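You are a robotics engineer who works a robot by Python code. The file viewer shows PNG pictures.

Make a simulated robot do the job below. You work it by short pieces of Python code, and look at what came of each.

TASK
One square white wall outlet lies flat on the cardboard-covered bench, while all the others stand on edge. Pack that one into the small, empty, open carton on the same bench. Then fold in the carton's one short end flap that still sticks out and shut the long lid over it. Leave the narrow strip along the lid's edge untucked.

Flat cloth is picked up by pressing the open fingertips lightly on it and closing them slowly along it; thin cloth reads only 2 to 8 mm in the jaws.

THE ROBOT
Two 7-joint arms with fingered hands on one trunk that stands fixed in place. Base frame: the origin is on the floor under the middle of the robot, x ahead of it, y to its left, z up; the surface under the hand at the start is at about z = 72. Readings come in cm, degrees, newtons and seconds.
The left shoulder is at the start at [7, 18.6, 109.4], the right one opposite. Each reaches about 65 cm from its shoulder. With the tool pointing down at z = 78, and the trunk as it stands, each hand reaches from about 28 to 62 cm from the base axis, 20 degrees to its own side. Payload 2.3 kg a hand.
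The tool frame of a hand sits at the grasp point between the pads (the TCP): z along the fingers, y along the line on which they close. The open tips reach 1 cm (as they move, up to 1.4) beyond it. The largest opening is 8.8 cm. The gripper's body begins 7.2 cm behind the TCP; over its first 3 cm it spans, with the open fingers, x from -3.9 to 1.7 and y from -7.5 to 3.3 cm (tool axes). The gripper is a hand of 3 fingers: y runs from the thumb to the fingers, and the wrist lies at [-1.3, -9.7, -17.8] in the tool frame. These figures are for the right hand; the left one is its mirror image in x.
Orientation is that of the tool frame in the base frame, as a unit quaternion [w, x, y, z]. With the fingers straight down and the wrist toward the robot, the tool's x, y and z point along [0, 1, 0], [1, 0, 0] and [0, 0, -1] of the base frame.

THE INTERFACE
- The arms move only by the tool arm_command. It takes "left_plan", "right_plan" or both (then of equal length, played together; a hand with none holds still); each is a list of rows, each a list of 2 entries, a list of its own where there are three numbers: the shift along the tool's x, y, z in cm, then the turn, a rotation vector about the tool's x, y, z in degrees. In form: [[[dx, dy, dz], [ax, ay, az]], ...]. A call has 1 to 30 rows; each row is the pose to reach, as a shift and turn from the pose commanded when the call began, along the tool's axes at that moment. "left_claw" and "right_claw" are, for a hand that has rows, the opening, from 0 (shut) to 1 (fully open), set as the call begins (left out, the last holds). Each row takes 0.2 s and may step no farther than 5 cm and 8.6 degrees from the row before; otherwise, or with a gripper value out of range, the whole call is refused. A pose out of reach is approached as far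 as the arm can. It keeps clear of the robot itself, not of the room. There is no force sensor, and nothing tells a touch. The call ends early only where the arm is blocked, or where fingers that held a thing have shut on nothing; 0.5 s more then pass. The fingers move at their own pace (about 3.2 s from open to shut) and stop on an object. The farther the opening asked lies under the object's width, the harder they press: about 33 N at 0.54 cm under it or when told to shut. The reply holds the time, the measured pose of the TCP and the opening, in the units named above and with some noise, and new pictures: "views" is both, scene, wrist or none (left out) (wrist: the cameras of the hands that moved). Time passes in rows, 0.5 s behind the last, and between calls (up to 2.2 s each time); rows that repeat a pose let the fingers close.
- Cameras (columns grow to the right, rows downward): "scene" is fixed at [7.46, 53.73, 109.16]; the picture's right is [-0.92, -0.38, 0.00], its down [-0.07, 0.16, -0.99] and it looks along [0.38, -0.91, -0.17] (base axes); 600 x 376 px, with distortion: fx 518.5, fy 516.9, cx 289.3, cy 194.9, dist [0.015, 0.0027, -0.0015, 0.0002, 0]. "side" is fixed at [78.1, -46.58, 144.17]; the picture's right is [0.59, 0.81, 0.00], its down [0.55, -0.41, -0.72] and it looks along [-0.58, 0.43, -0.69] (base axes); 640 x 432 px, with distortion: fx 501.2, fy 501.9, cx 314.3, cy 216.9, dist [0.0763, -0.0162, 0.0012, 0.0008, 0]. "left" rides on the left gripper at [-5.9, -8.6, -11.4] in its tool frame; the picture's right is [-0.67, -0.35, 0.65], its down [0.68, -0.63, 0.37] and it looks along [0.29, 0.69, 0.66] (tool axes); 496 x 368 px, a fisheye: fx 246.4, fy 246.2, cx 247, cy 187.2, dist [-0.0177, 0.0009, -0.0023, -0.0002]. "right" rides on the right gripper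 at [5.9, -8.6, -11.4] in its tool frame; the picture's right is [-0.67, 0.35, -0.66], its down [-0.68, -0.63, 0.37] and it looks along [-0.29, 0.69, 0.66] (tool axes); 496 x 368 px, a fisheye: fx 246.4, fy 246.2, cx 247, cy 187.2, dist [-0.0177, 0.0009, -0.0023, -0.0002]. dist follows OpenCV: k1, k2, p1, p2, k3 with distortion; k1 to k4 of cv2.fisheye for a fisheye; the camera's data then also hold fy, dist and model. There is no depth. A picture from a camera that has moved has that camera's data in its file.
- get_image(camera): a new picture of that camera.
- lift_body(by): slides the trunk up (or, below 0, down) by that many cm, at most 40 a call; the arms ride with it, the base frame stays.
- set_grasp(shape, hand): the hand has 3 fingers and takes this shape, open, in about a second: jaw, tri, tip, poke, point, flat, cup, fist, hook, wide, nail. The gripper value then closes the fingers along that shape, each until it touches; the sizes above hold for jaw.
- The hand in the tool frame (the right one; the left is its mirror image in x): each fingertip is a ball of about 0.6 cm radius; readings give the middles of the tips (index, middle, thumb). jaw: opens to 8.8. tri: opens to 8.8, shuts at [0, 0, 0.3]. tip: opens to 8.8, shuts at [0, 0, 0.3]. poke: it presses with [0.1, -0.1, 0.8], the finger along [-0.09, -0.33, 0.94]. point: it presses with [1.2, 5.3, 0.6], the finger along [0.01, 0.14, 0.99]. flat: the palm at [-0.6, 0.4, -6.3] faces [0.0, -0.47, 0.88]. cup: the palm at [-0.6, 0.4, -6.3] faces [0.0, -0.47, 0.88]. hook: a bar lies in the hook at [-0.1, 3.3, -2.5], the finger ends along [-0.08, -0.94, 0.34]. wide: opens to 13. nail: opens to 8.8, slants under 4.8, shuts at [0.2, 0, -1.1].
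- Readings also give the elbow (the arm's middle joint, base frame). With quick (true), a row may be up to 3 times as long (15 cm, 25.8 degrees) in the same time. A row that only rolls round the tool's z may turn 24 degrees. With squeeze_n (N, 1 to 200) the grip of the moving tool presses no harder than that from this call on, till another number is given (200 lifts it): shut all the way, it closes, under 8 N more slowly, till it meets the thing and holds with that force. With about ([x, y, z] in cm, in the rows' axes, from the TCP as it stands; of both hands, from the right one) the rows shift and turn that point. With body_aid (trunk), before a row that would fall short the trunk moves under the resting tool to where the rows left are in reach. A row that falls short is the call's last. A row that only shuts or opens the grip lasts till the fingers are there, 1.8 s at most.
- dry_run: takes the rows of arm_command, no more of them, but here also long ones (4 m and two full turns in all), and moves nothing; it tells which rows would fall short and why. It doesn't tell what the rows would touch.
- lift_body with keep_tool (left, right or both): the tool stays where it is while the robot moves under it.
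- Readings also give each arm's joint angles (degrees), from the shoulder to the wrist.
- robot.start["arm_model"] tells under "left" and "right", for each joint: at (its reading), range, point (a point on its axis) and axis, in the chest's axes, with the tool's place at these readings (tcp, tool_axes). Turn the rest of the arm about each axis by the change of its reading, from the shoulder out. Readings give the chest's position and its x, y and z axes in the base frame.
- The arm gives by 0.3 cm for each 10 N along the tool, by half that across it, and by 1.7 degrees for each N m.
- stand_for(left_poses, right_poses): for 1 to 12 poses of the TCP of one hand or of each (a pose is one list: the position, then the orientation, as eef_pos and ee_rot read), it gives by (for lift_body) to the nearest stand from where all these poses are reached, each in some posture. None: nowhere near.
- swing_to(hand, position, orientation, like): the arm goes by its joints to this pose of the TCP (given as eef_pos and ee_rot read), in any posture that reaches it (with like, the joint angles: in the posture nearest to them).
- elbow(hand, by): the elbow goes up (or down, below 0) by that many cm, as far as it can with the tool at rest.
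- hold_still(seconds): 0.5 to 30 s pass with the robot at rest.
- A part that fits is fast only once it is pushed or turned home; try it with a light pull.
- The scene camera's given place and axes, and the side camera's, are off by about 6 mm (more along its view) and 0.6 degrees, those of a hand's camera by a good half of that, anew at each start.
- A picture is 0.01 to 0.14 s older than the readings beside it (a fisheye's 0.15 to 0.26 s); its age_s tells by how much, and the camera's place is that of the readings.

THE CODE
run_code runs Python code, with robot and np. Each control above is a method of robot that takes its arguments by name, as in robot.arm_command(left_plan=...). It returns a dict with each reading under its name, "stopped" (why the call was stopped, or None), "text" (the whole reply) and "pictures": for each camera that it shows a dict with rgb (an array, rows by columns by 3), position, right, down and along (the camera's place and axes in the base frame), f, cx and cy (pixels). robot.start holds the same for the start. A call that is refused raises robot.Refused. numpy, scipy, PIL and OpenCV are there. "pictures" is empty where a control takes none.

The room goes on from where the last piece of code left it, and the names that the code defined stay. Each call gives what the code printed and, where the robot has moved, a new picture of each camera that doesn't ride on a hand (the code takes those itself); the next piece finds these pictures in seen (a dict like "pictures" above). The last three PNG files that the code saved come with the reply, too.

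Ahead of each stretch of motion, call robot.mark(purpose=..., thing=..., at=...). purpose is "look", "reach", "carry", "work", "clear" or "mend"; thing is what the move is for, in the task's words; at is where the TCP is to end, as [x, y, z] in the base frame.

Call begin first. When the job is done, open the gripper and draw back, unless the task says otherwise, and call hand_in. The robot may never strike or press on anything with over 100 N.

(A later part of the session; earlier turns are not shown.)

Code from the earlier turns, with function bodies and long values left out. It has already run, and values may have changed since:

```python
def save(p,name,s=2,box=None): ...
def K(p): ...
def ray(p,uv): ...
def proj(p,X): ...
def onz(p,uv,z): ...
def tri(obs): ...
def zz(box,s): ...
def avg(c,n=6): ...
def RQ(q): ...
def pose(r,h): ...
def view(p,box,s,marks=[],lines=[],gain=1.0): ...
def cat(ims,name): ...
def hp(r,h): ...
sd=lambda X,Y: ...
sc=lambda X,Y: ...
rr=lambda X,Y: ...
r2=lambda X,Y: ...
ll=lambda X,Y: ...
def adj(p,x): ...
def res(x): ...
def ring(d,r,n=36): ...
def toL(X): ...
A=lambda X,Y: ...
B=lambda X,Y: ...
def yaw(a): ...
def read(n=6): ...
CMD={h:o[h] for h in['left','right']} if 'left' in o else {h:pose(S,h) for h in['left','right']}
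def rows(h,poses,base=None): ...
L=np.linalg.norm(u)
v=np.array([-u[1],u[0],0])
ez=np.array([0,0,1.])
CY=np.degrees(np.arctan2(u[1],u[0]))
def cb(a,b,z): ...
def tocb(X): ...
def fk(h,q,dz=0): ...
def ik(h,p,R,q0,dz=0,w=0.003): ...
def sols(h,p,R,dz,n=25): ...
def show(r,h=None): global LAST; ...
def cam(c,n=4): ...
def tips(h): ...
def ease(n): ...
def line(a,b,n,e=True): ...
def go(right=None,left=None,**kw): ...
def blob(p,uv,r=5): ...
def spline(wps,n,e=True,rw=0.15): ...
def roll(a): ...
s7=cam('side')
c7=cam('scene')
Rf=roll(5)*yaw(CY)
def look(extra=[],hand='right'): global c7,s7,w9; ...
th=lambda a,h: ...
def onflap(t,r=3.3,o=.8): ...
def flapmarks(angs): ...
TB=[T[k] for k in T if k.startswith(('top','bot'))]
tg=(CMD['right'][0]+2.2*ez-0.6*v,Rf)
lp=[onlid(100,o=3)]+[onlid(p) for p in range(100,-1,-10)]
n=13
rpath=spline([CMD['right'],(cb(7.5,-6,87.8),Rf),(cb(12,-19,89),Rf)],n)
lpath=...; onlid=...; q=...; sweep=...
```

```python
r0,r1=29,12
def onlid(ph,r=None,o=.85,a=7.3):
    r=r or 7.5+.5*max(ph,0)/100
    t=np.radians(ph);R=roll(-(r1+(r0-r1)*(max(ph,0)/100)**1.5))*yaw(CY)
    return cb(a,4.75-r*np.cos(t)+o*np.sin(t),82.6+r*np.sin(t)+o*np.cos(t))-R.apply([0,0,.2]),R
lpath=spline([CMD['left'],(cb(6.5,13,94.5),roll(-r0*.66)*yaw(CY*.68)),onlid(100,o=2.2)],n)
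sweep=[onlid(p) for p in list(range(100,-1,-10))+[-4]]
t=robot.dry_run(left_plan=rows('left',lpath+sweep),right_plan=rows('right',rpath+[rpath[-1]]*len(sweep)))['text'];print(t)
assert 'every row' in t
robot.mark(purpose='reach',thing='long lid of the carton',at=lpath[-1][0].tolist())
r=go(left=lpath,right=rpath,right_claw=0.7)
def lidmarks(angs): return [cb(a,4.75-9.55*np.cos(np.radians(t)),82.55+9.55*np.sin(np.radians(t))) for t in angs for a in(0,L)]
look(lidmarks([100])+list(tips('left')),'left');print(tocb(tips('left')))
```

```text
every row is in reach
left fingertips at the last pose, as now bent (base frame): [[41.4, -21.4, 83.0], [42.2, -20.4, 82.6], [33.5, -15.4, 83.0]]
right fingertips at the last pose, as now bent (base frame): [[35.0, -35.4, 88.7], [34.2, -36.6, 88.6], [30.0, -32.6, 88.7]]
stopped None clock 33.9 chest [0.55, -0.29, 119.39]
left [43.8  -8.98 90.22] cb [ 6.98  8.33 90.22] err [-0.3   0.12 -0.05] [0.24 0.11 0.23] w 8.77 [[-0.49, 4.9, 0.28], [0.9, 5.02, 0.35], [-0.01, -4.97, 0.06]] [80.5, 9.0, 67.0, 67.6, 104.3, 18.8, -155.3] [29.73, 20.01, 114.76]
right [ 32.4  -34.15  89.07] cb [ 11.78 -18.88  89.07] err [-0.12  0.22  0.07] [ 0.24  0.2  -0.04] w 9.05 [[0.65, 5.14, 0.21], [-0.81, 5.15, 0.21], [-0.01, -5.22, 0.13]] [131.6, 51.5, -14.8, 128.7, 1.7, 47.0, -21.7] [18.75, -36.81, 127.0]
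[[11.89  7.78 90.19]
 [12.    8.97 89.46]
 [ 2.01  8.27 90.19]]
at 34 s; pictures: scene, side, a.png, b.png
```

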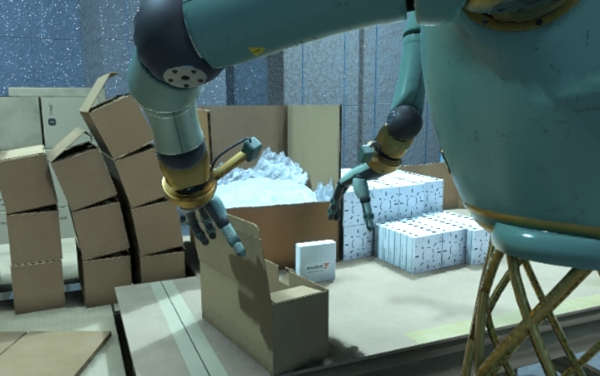

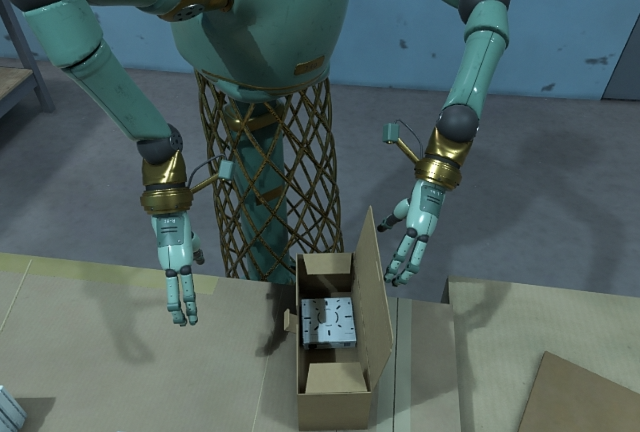

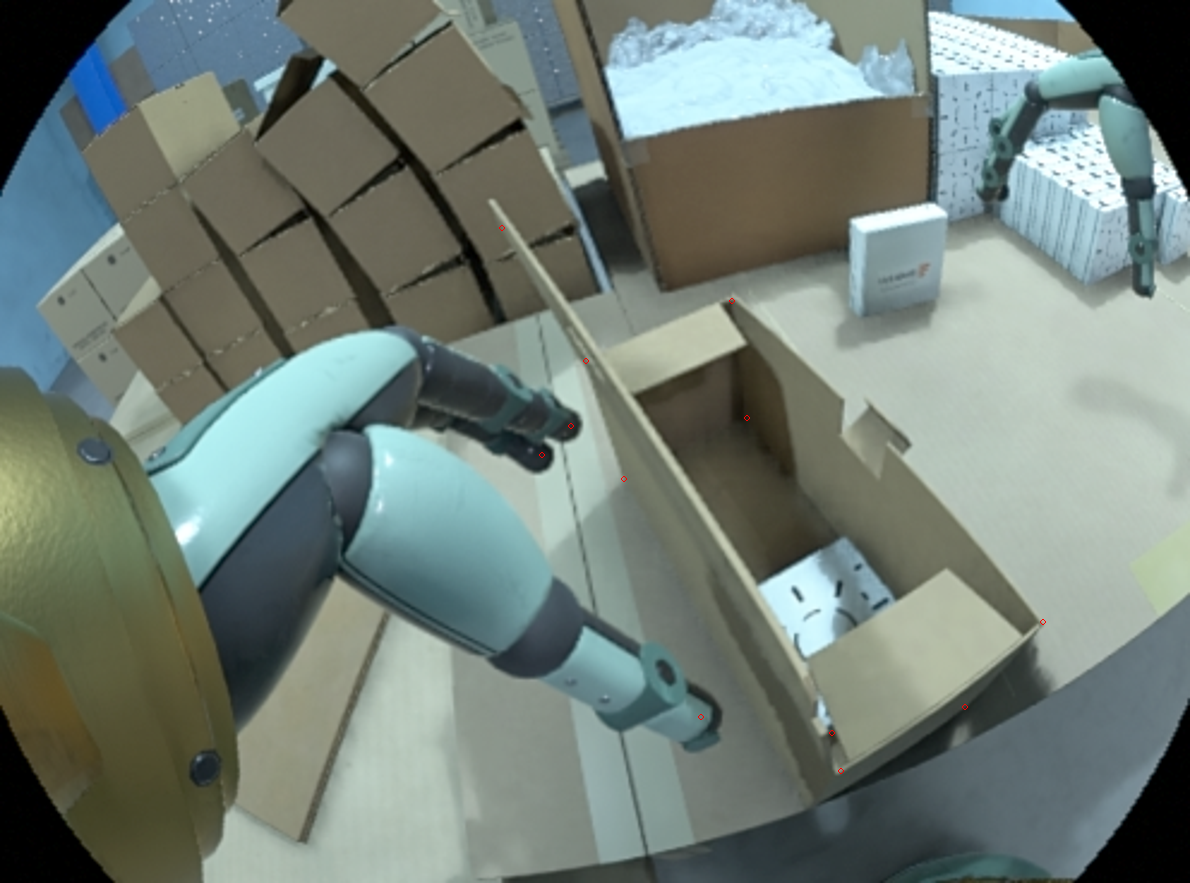

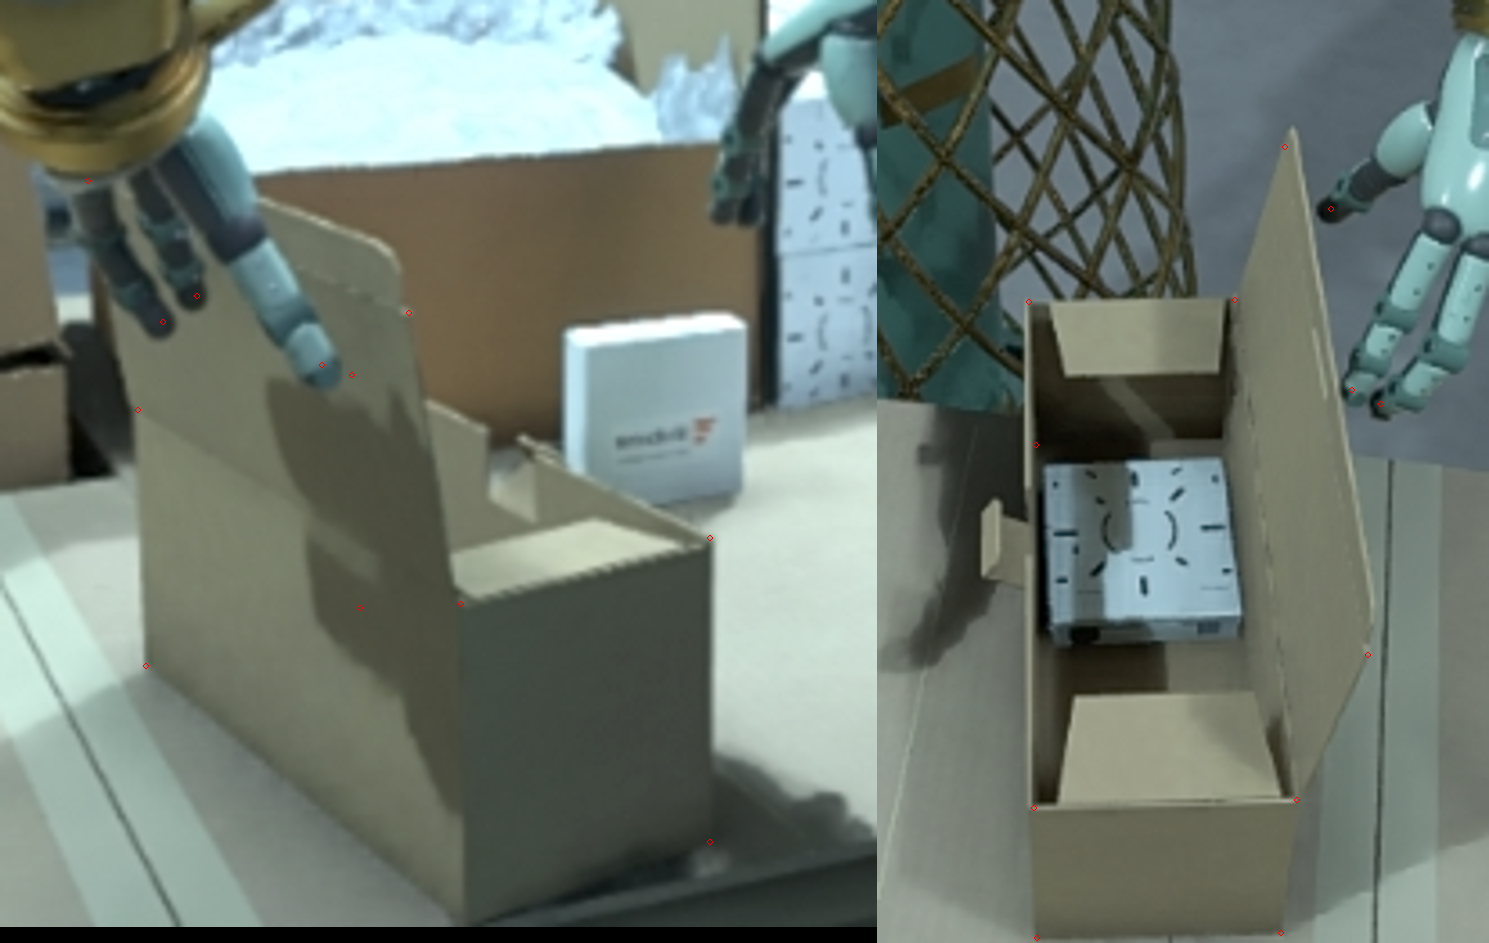

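```python
robot.mark(purpose='work',thing='long lid of the carton',at=onlid(0)[0].tolist())
r=go(left=spline([CMD['left']]+[onlid(p) for p in(100,90,80,75)],7))
look(lidmarks([72])+list(tips('left')),'left');print(tocb(tips('left')))
```

```text
stopped None clock 35.8 chest [0.55, -0.32, 119.35]
left [ 41.38 -13.19  90.6 ] cb [ 7.36  3.49 90.6 ] err [-0.02 -0.14 -0.01] [-0.04 -0.09  0.12] w 8.77 [[-0.49, 4.9, 0.28], [0.9, 5.02, 0.35], [-0.01, -4.97, 0.06]] [92.0, -4.2, 50.9, 72.9, 74.3, 12.8, -107.0] [29.94, 14.85, 118.76]
[[12.26  2.94 90.54]
 [12.38  4.19 89.93]
 [ 2.39  3.44 90.54]]
at 36 s; pictures: scene, side, a.png, b.png
```

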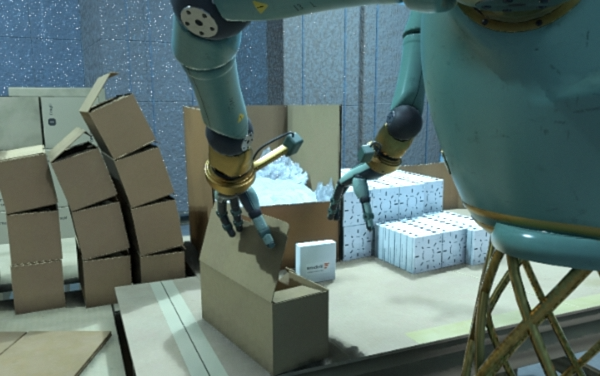

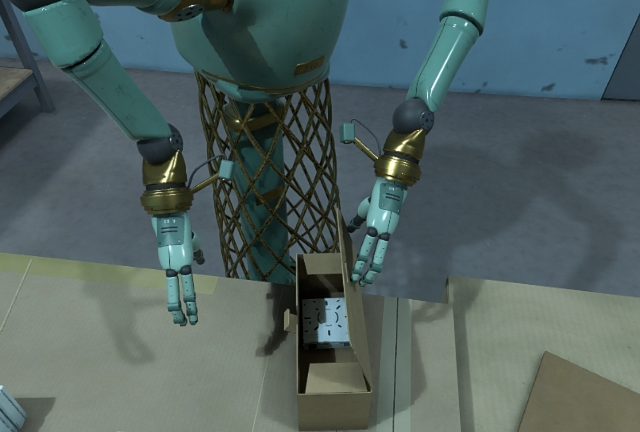

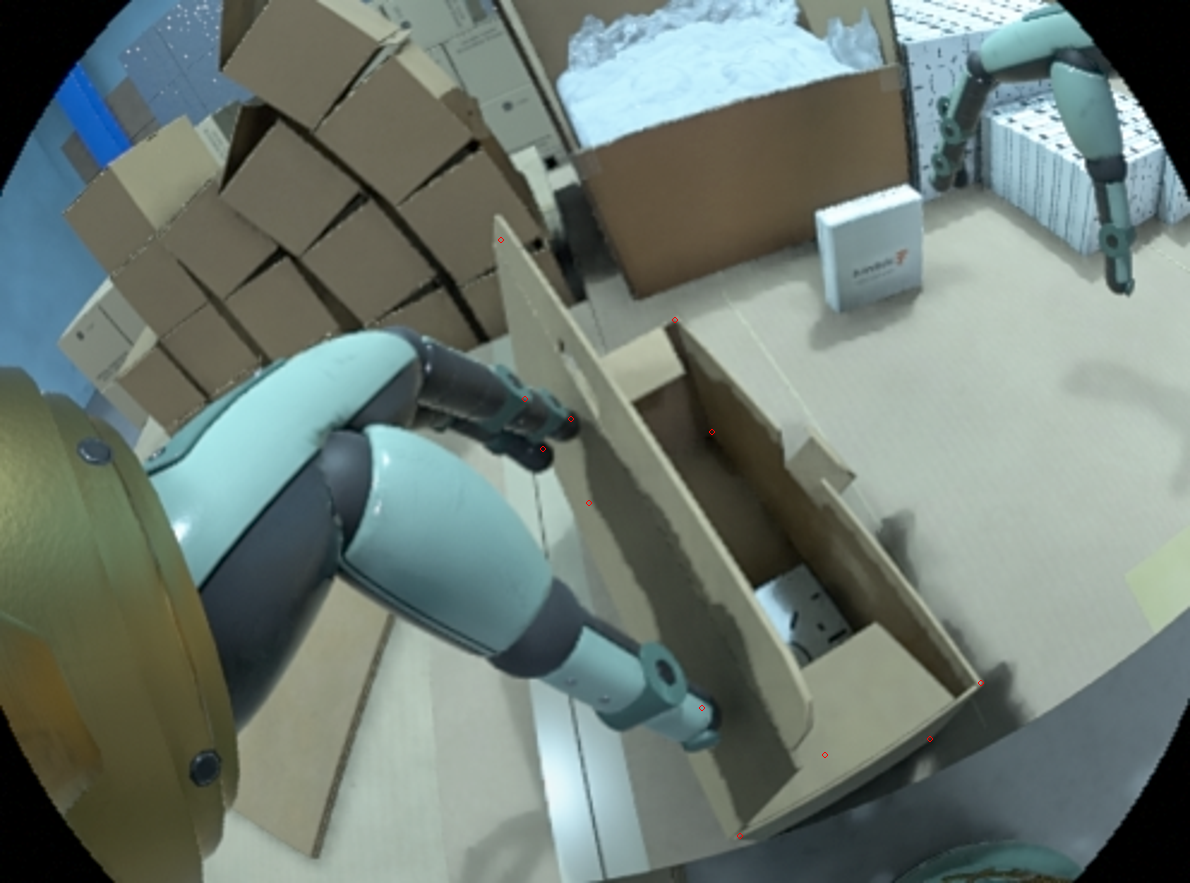

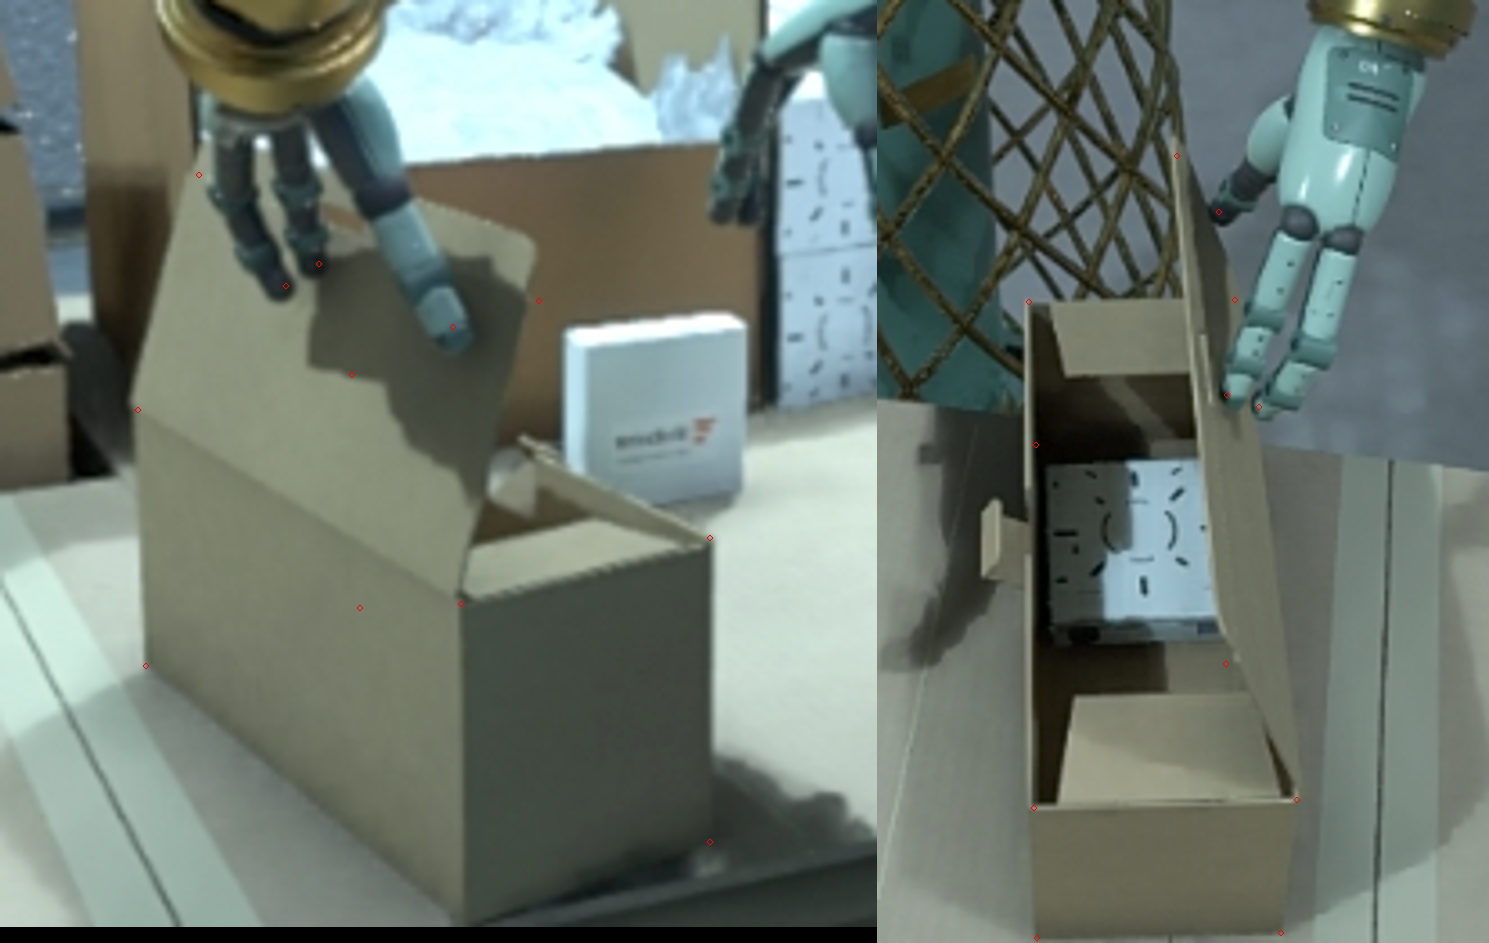

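```python
r=go(left=spline([CMD['left']]+[onlid(p) for p in(65,55,45,35,25,15,8,2)],13))
look(lidmarks([0]),'left');print(tocb(tips('left')))
view(cam('right'),(0,0,260,260),4,TB,gain=1.4).save('c.png')
```

```text
stopped None clock 39.0 chest [0.32, -0.31, 119.52]
left [ 37.72 -18.16  84.  ] cb [ 7.14 -2.68 84.  ] err [-0.13  0.09  0.09] [-0.22 -0.36 -0.1 ] w 8.71 [[-0.44, 4.94, 0.22], [0.9, 5.02, 0.35], [-0.01, -4.97, 0.06]] [72.8, -19.5, 57.4, 55.9, 51.0, 29.8, -100.8] [26.72, 9.02, 111.82]
[[12.08 -3.17 83.91]
 [12.17 -1.88 83.51]
 [ 2.18 -2.7  83.91]]
at 39 s; pictures: scene, side, a.png, b.png, c.png
```

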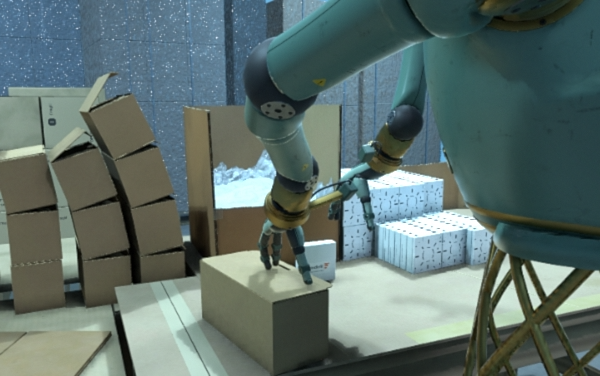

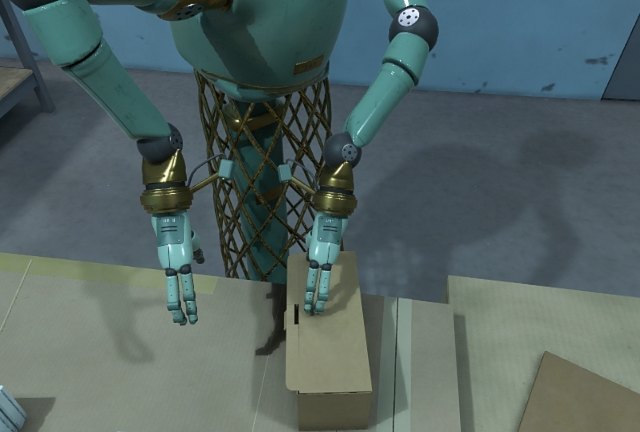

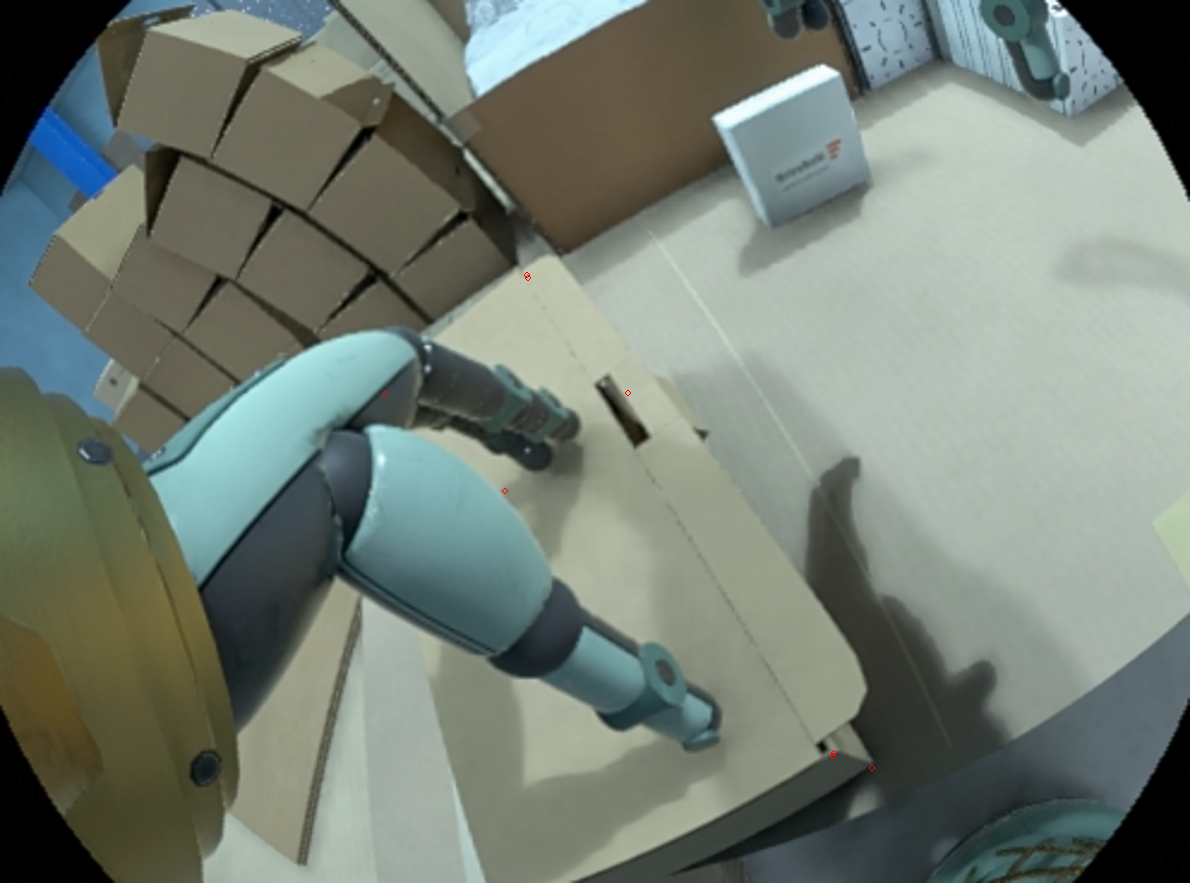

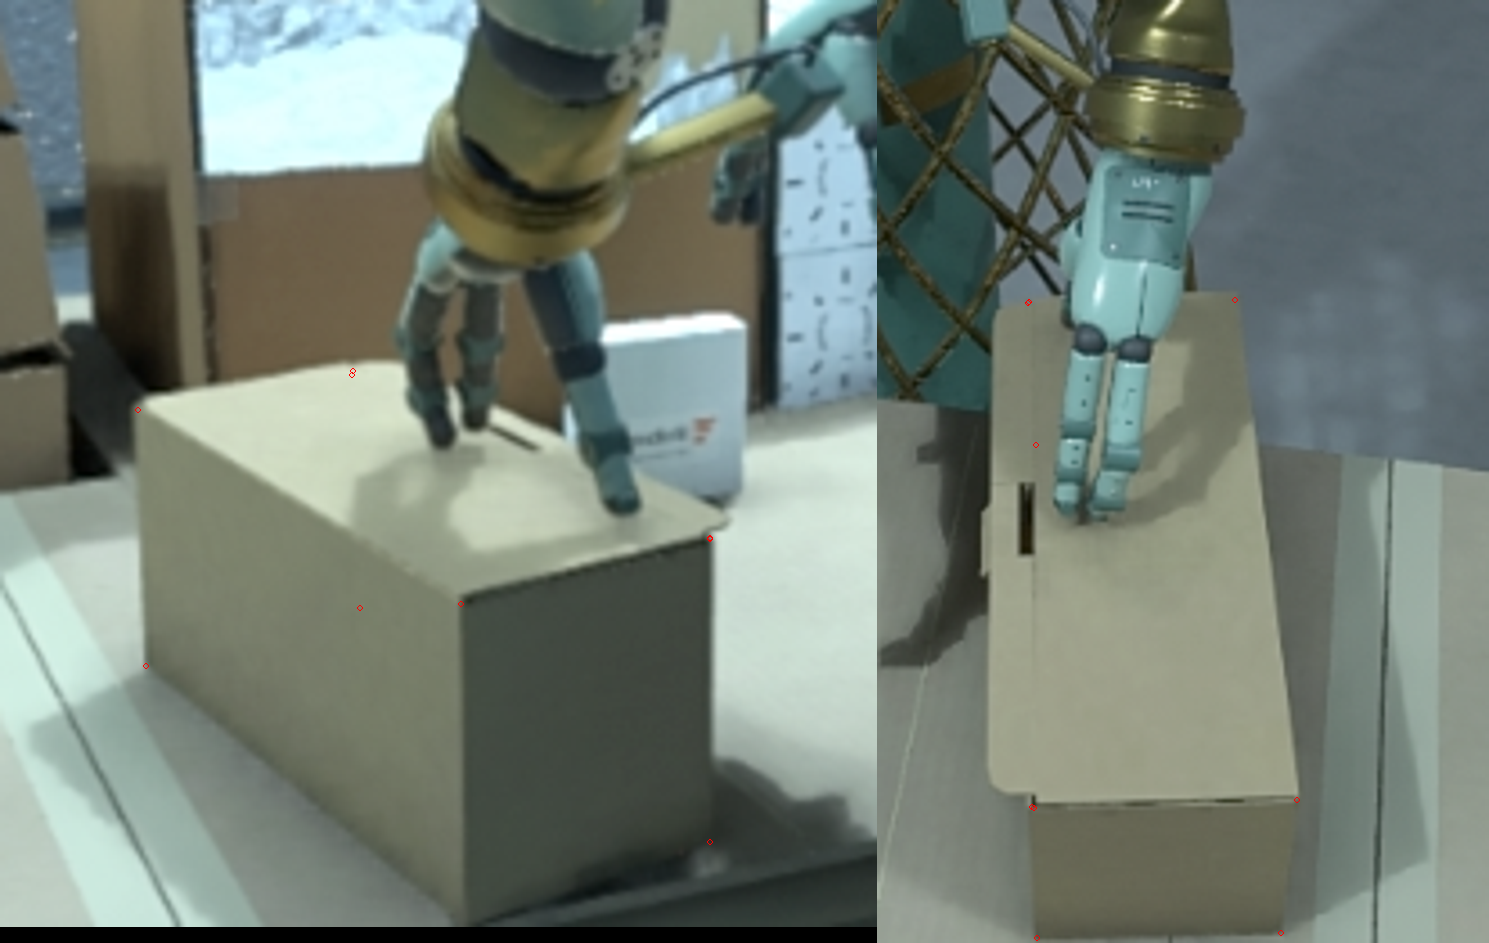

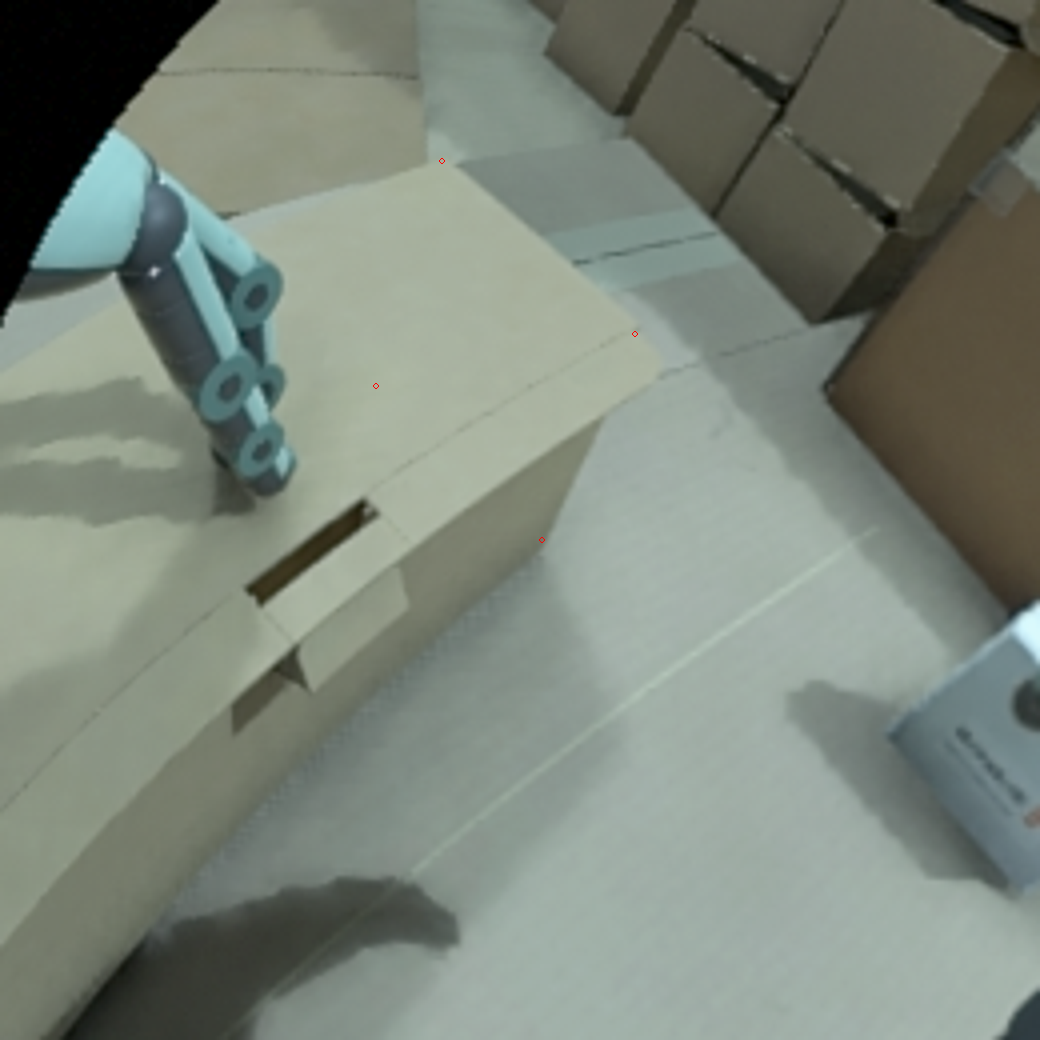

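```python
cB,sB=c7,s7
p0,Rc=CMD['left']
path=spline([CMD['left'],(p0+4*ez+.8*v,Rc),(cb(5.5,10,97),roll(-10)*yaw(CY+8))],9)
t=robot.dry_run(left_plan=rows('left',path))['text'];print(t);assert 'every row' in t
robot.mark(purpose='clear',thing='long lid of the carton',at=path[-1][0].tolist())
r=go(left=path)
look([],'left')
cat([view(cB,(255,265,345,325),8),view(c7,(255,265,345,325),8)],'c.png')
```

```text
every row is in reach
left fingertips at the last pose, as now bent (base frame): [[47.6, -9.4, 96.8], [48.2, -8.2, 96.4], [38.8, -4.5, 97.0]]
stopped None clock 41.2 chest [0.57, -0.44, 119.42]
left [43.36 -6.78 97.13] cb [ 5.38  9.9  97.13] err [-0.16 -0.02  0.13] [-0.21 -0.11 -0.3 ] w 8.77 [[-0.44, 4.94, 0.22], [0.9, 5.02, 0.35], [-0.01, -4.97, 0.06]] [101.1, 8.9, 64.0, 90.5, 67.6, 40.0, -105.3] [29.69, 20.13, 122.96]
at 41 s; pictures: scene, side, a.png, b.png, c.png
```

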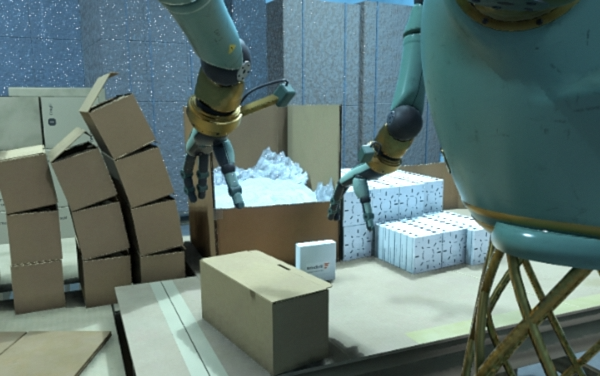

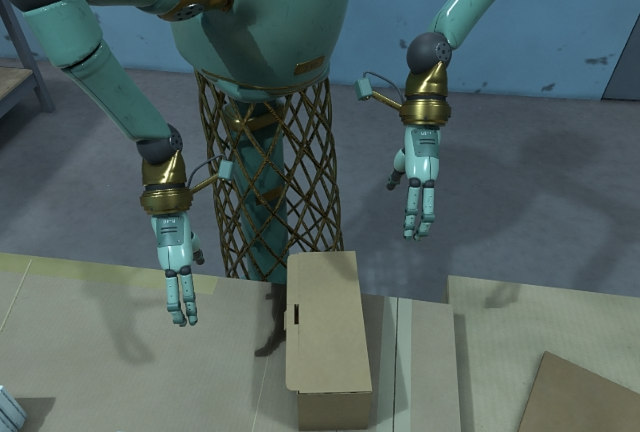

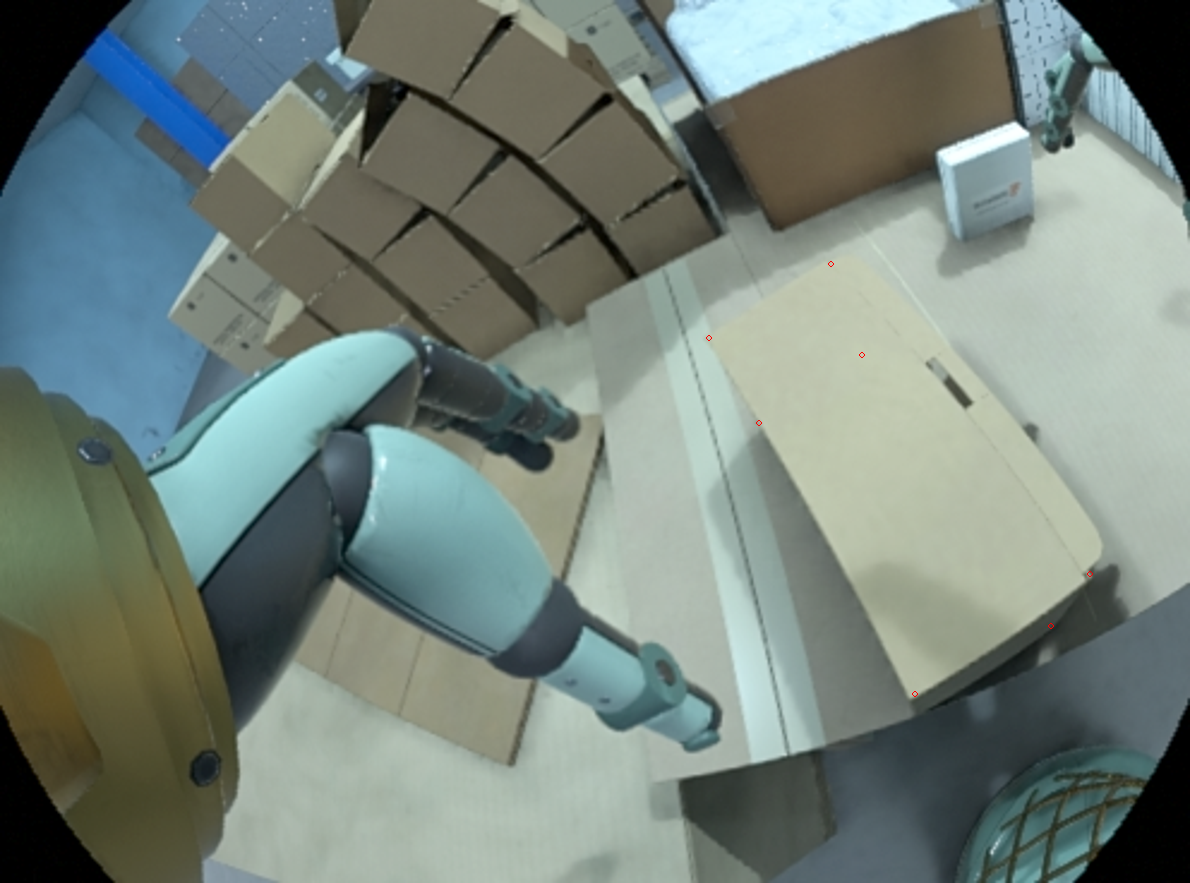

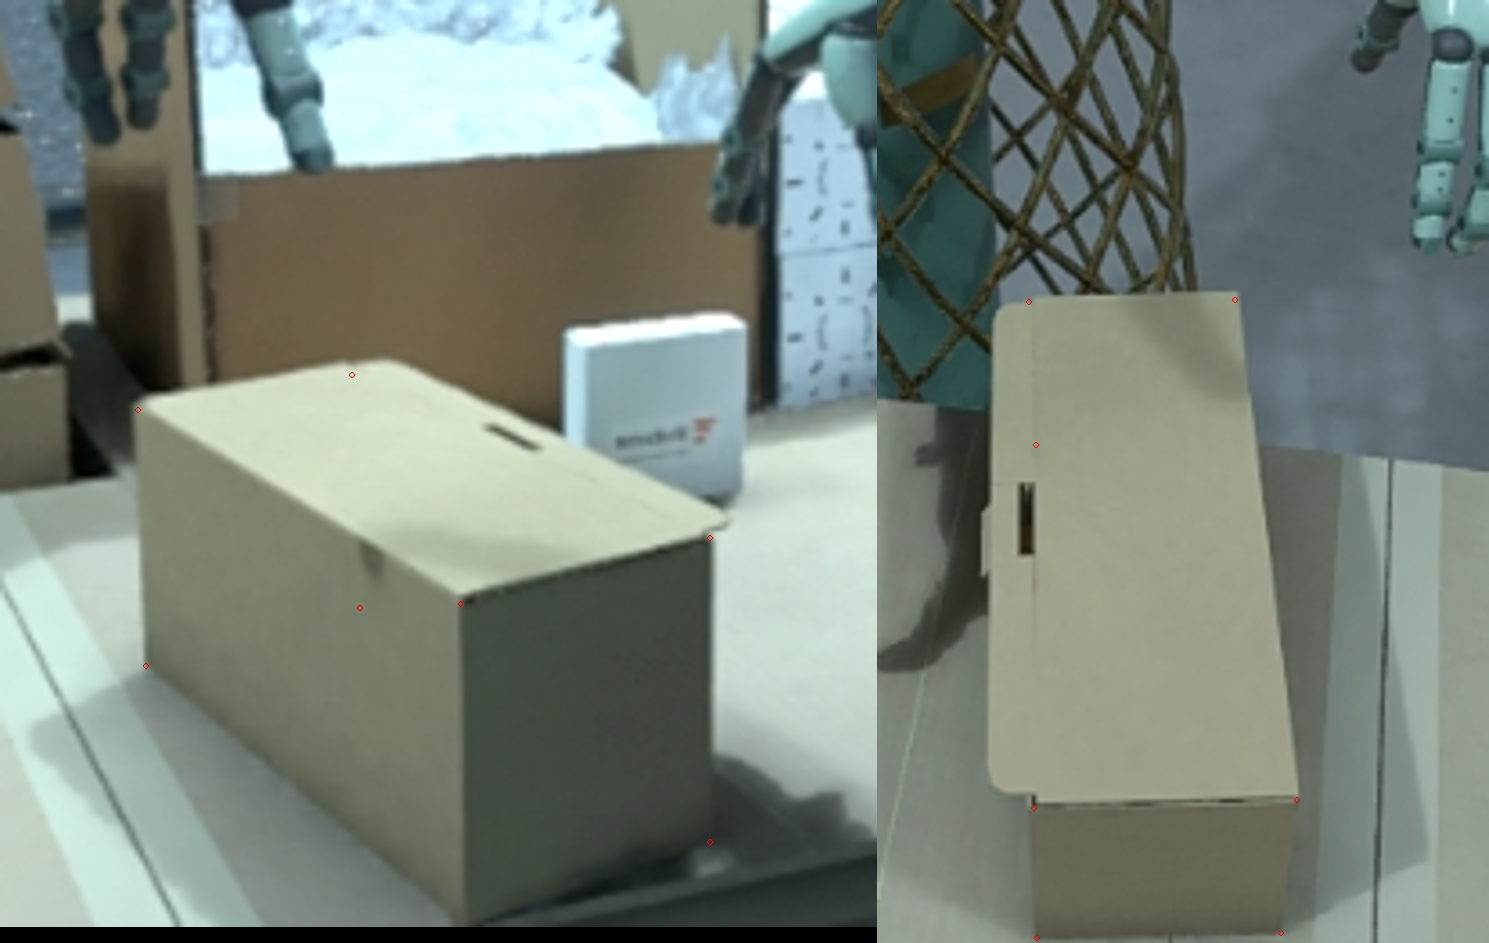

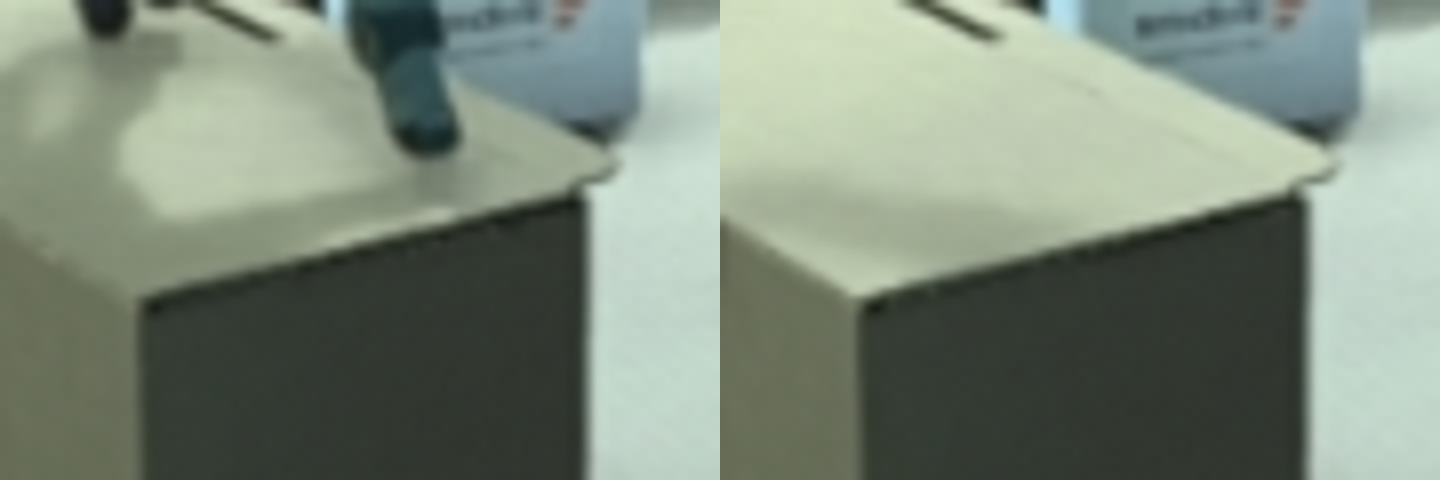

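Request:
hand_in()

```text
Handed in.
```

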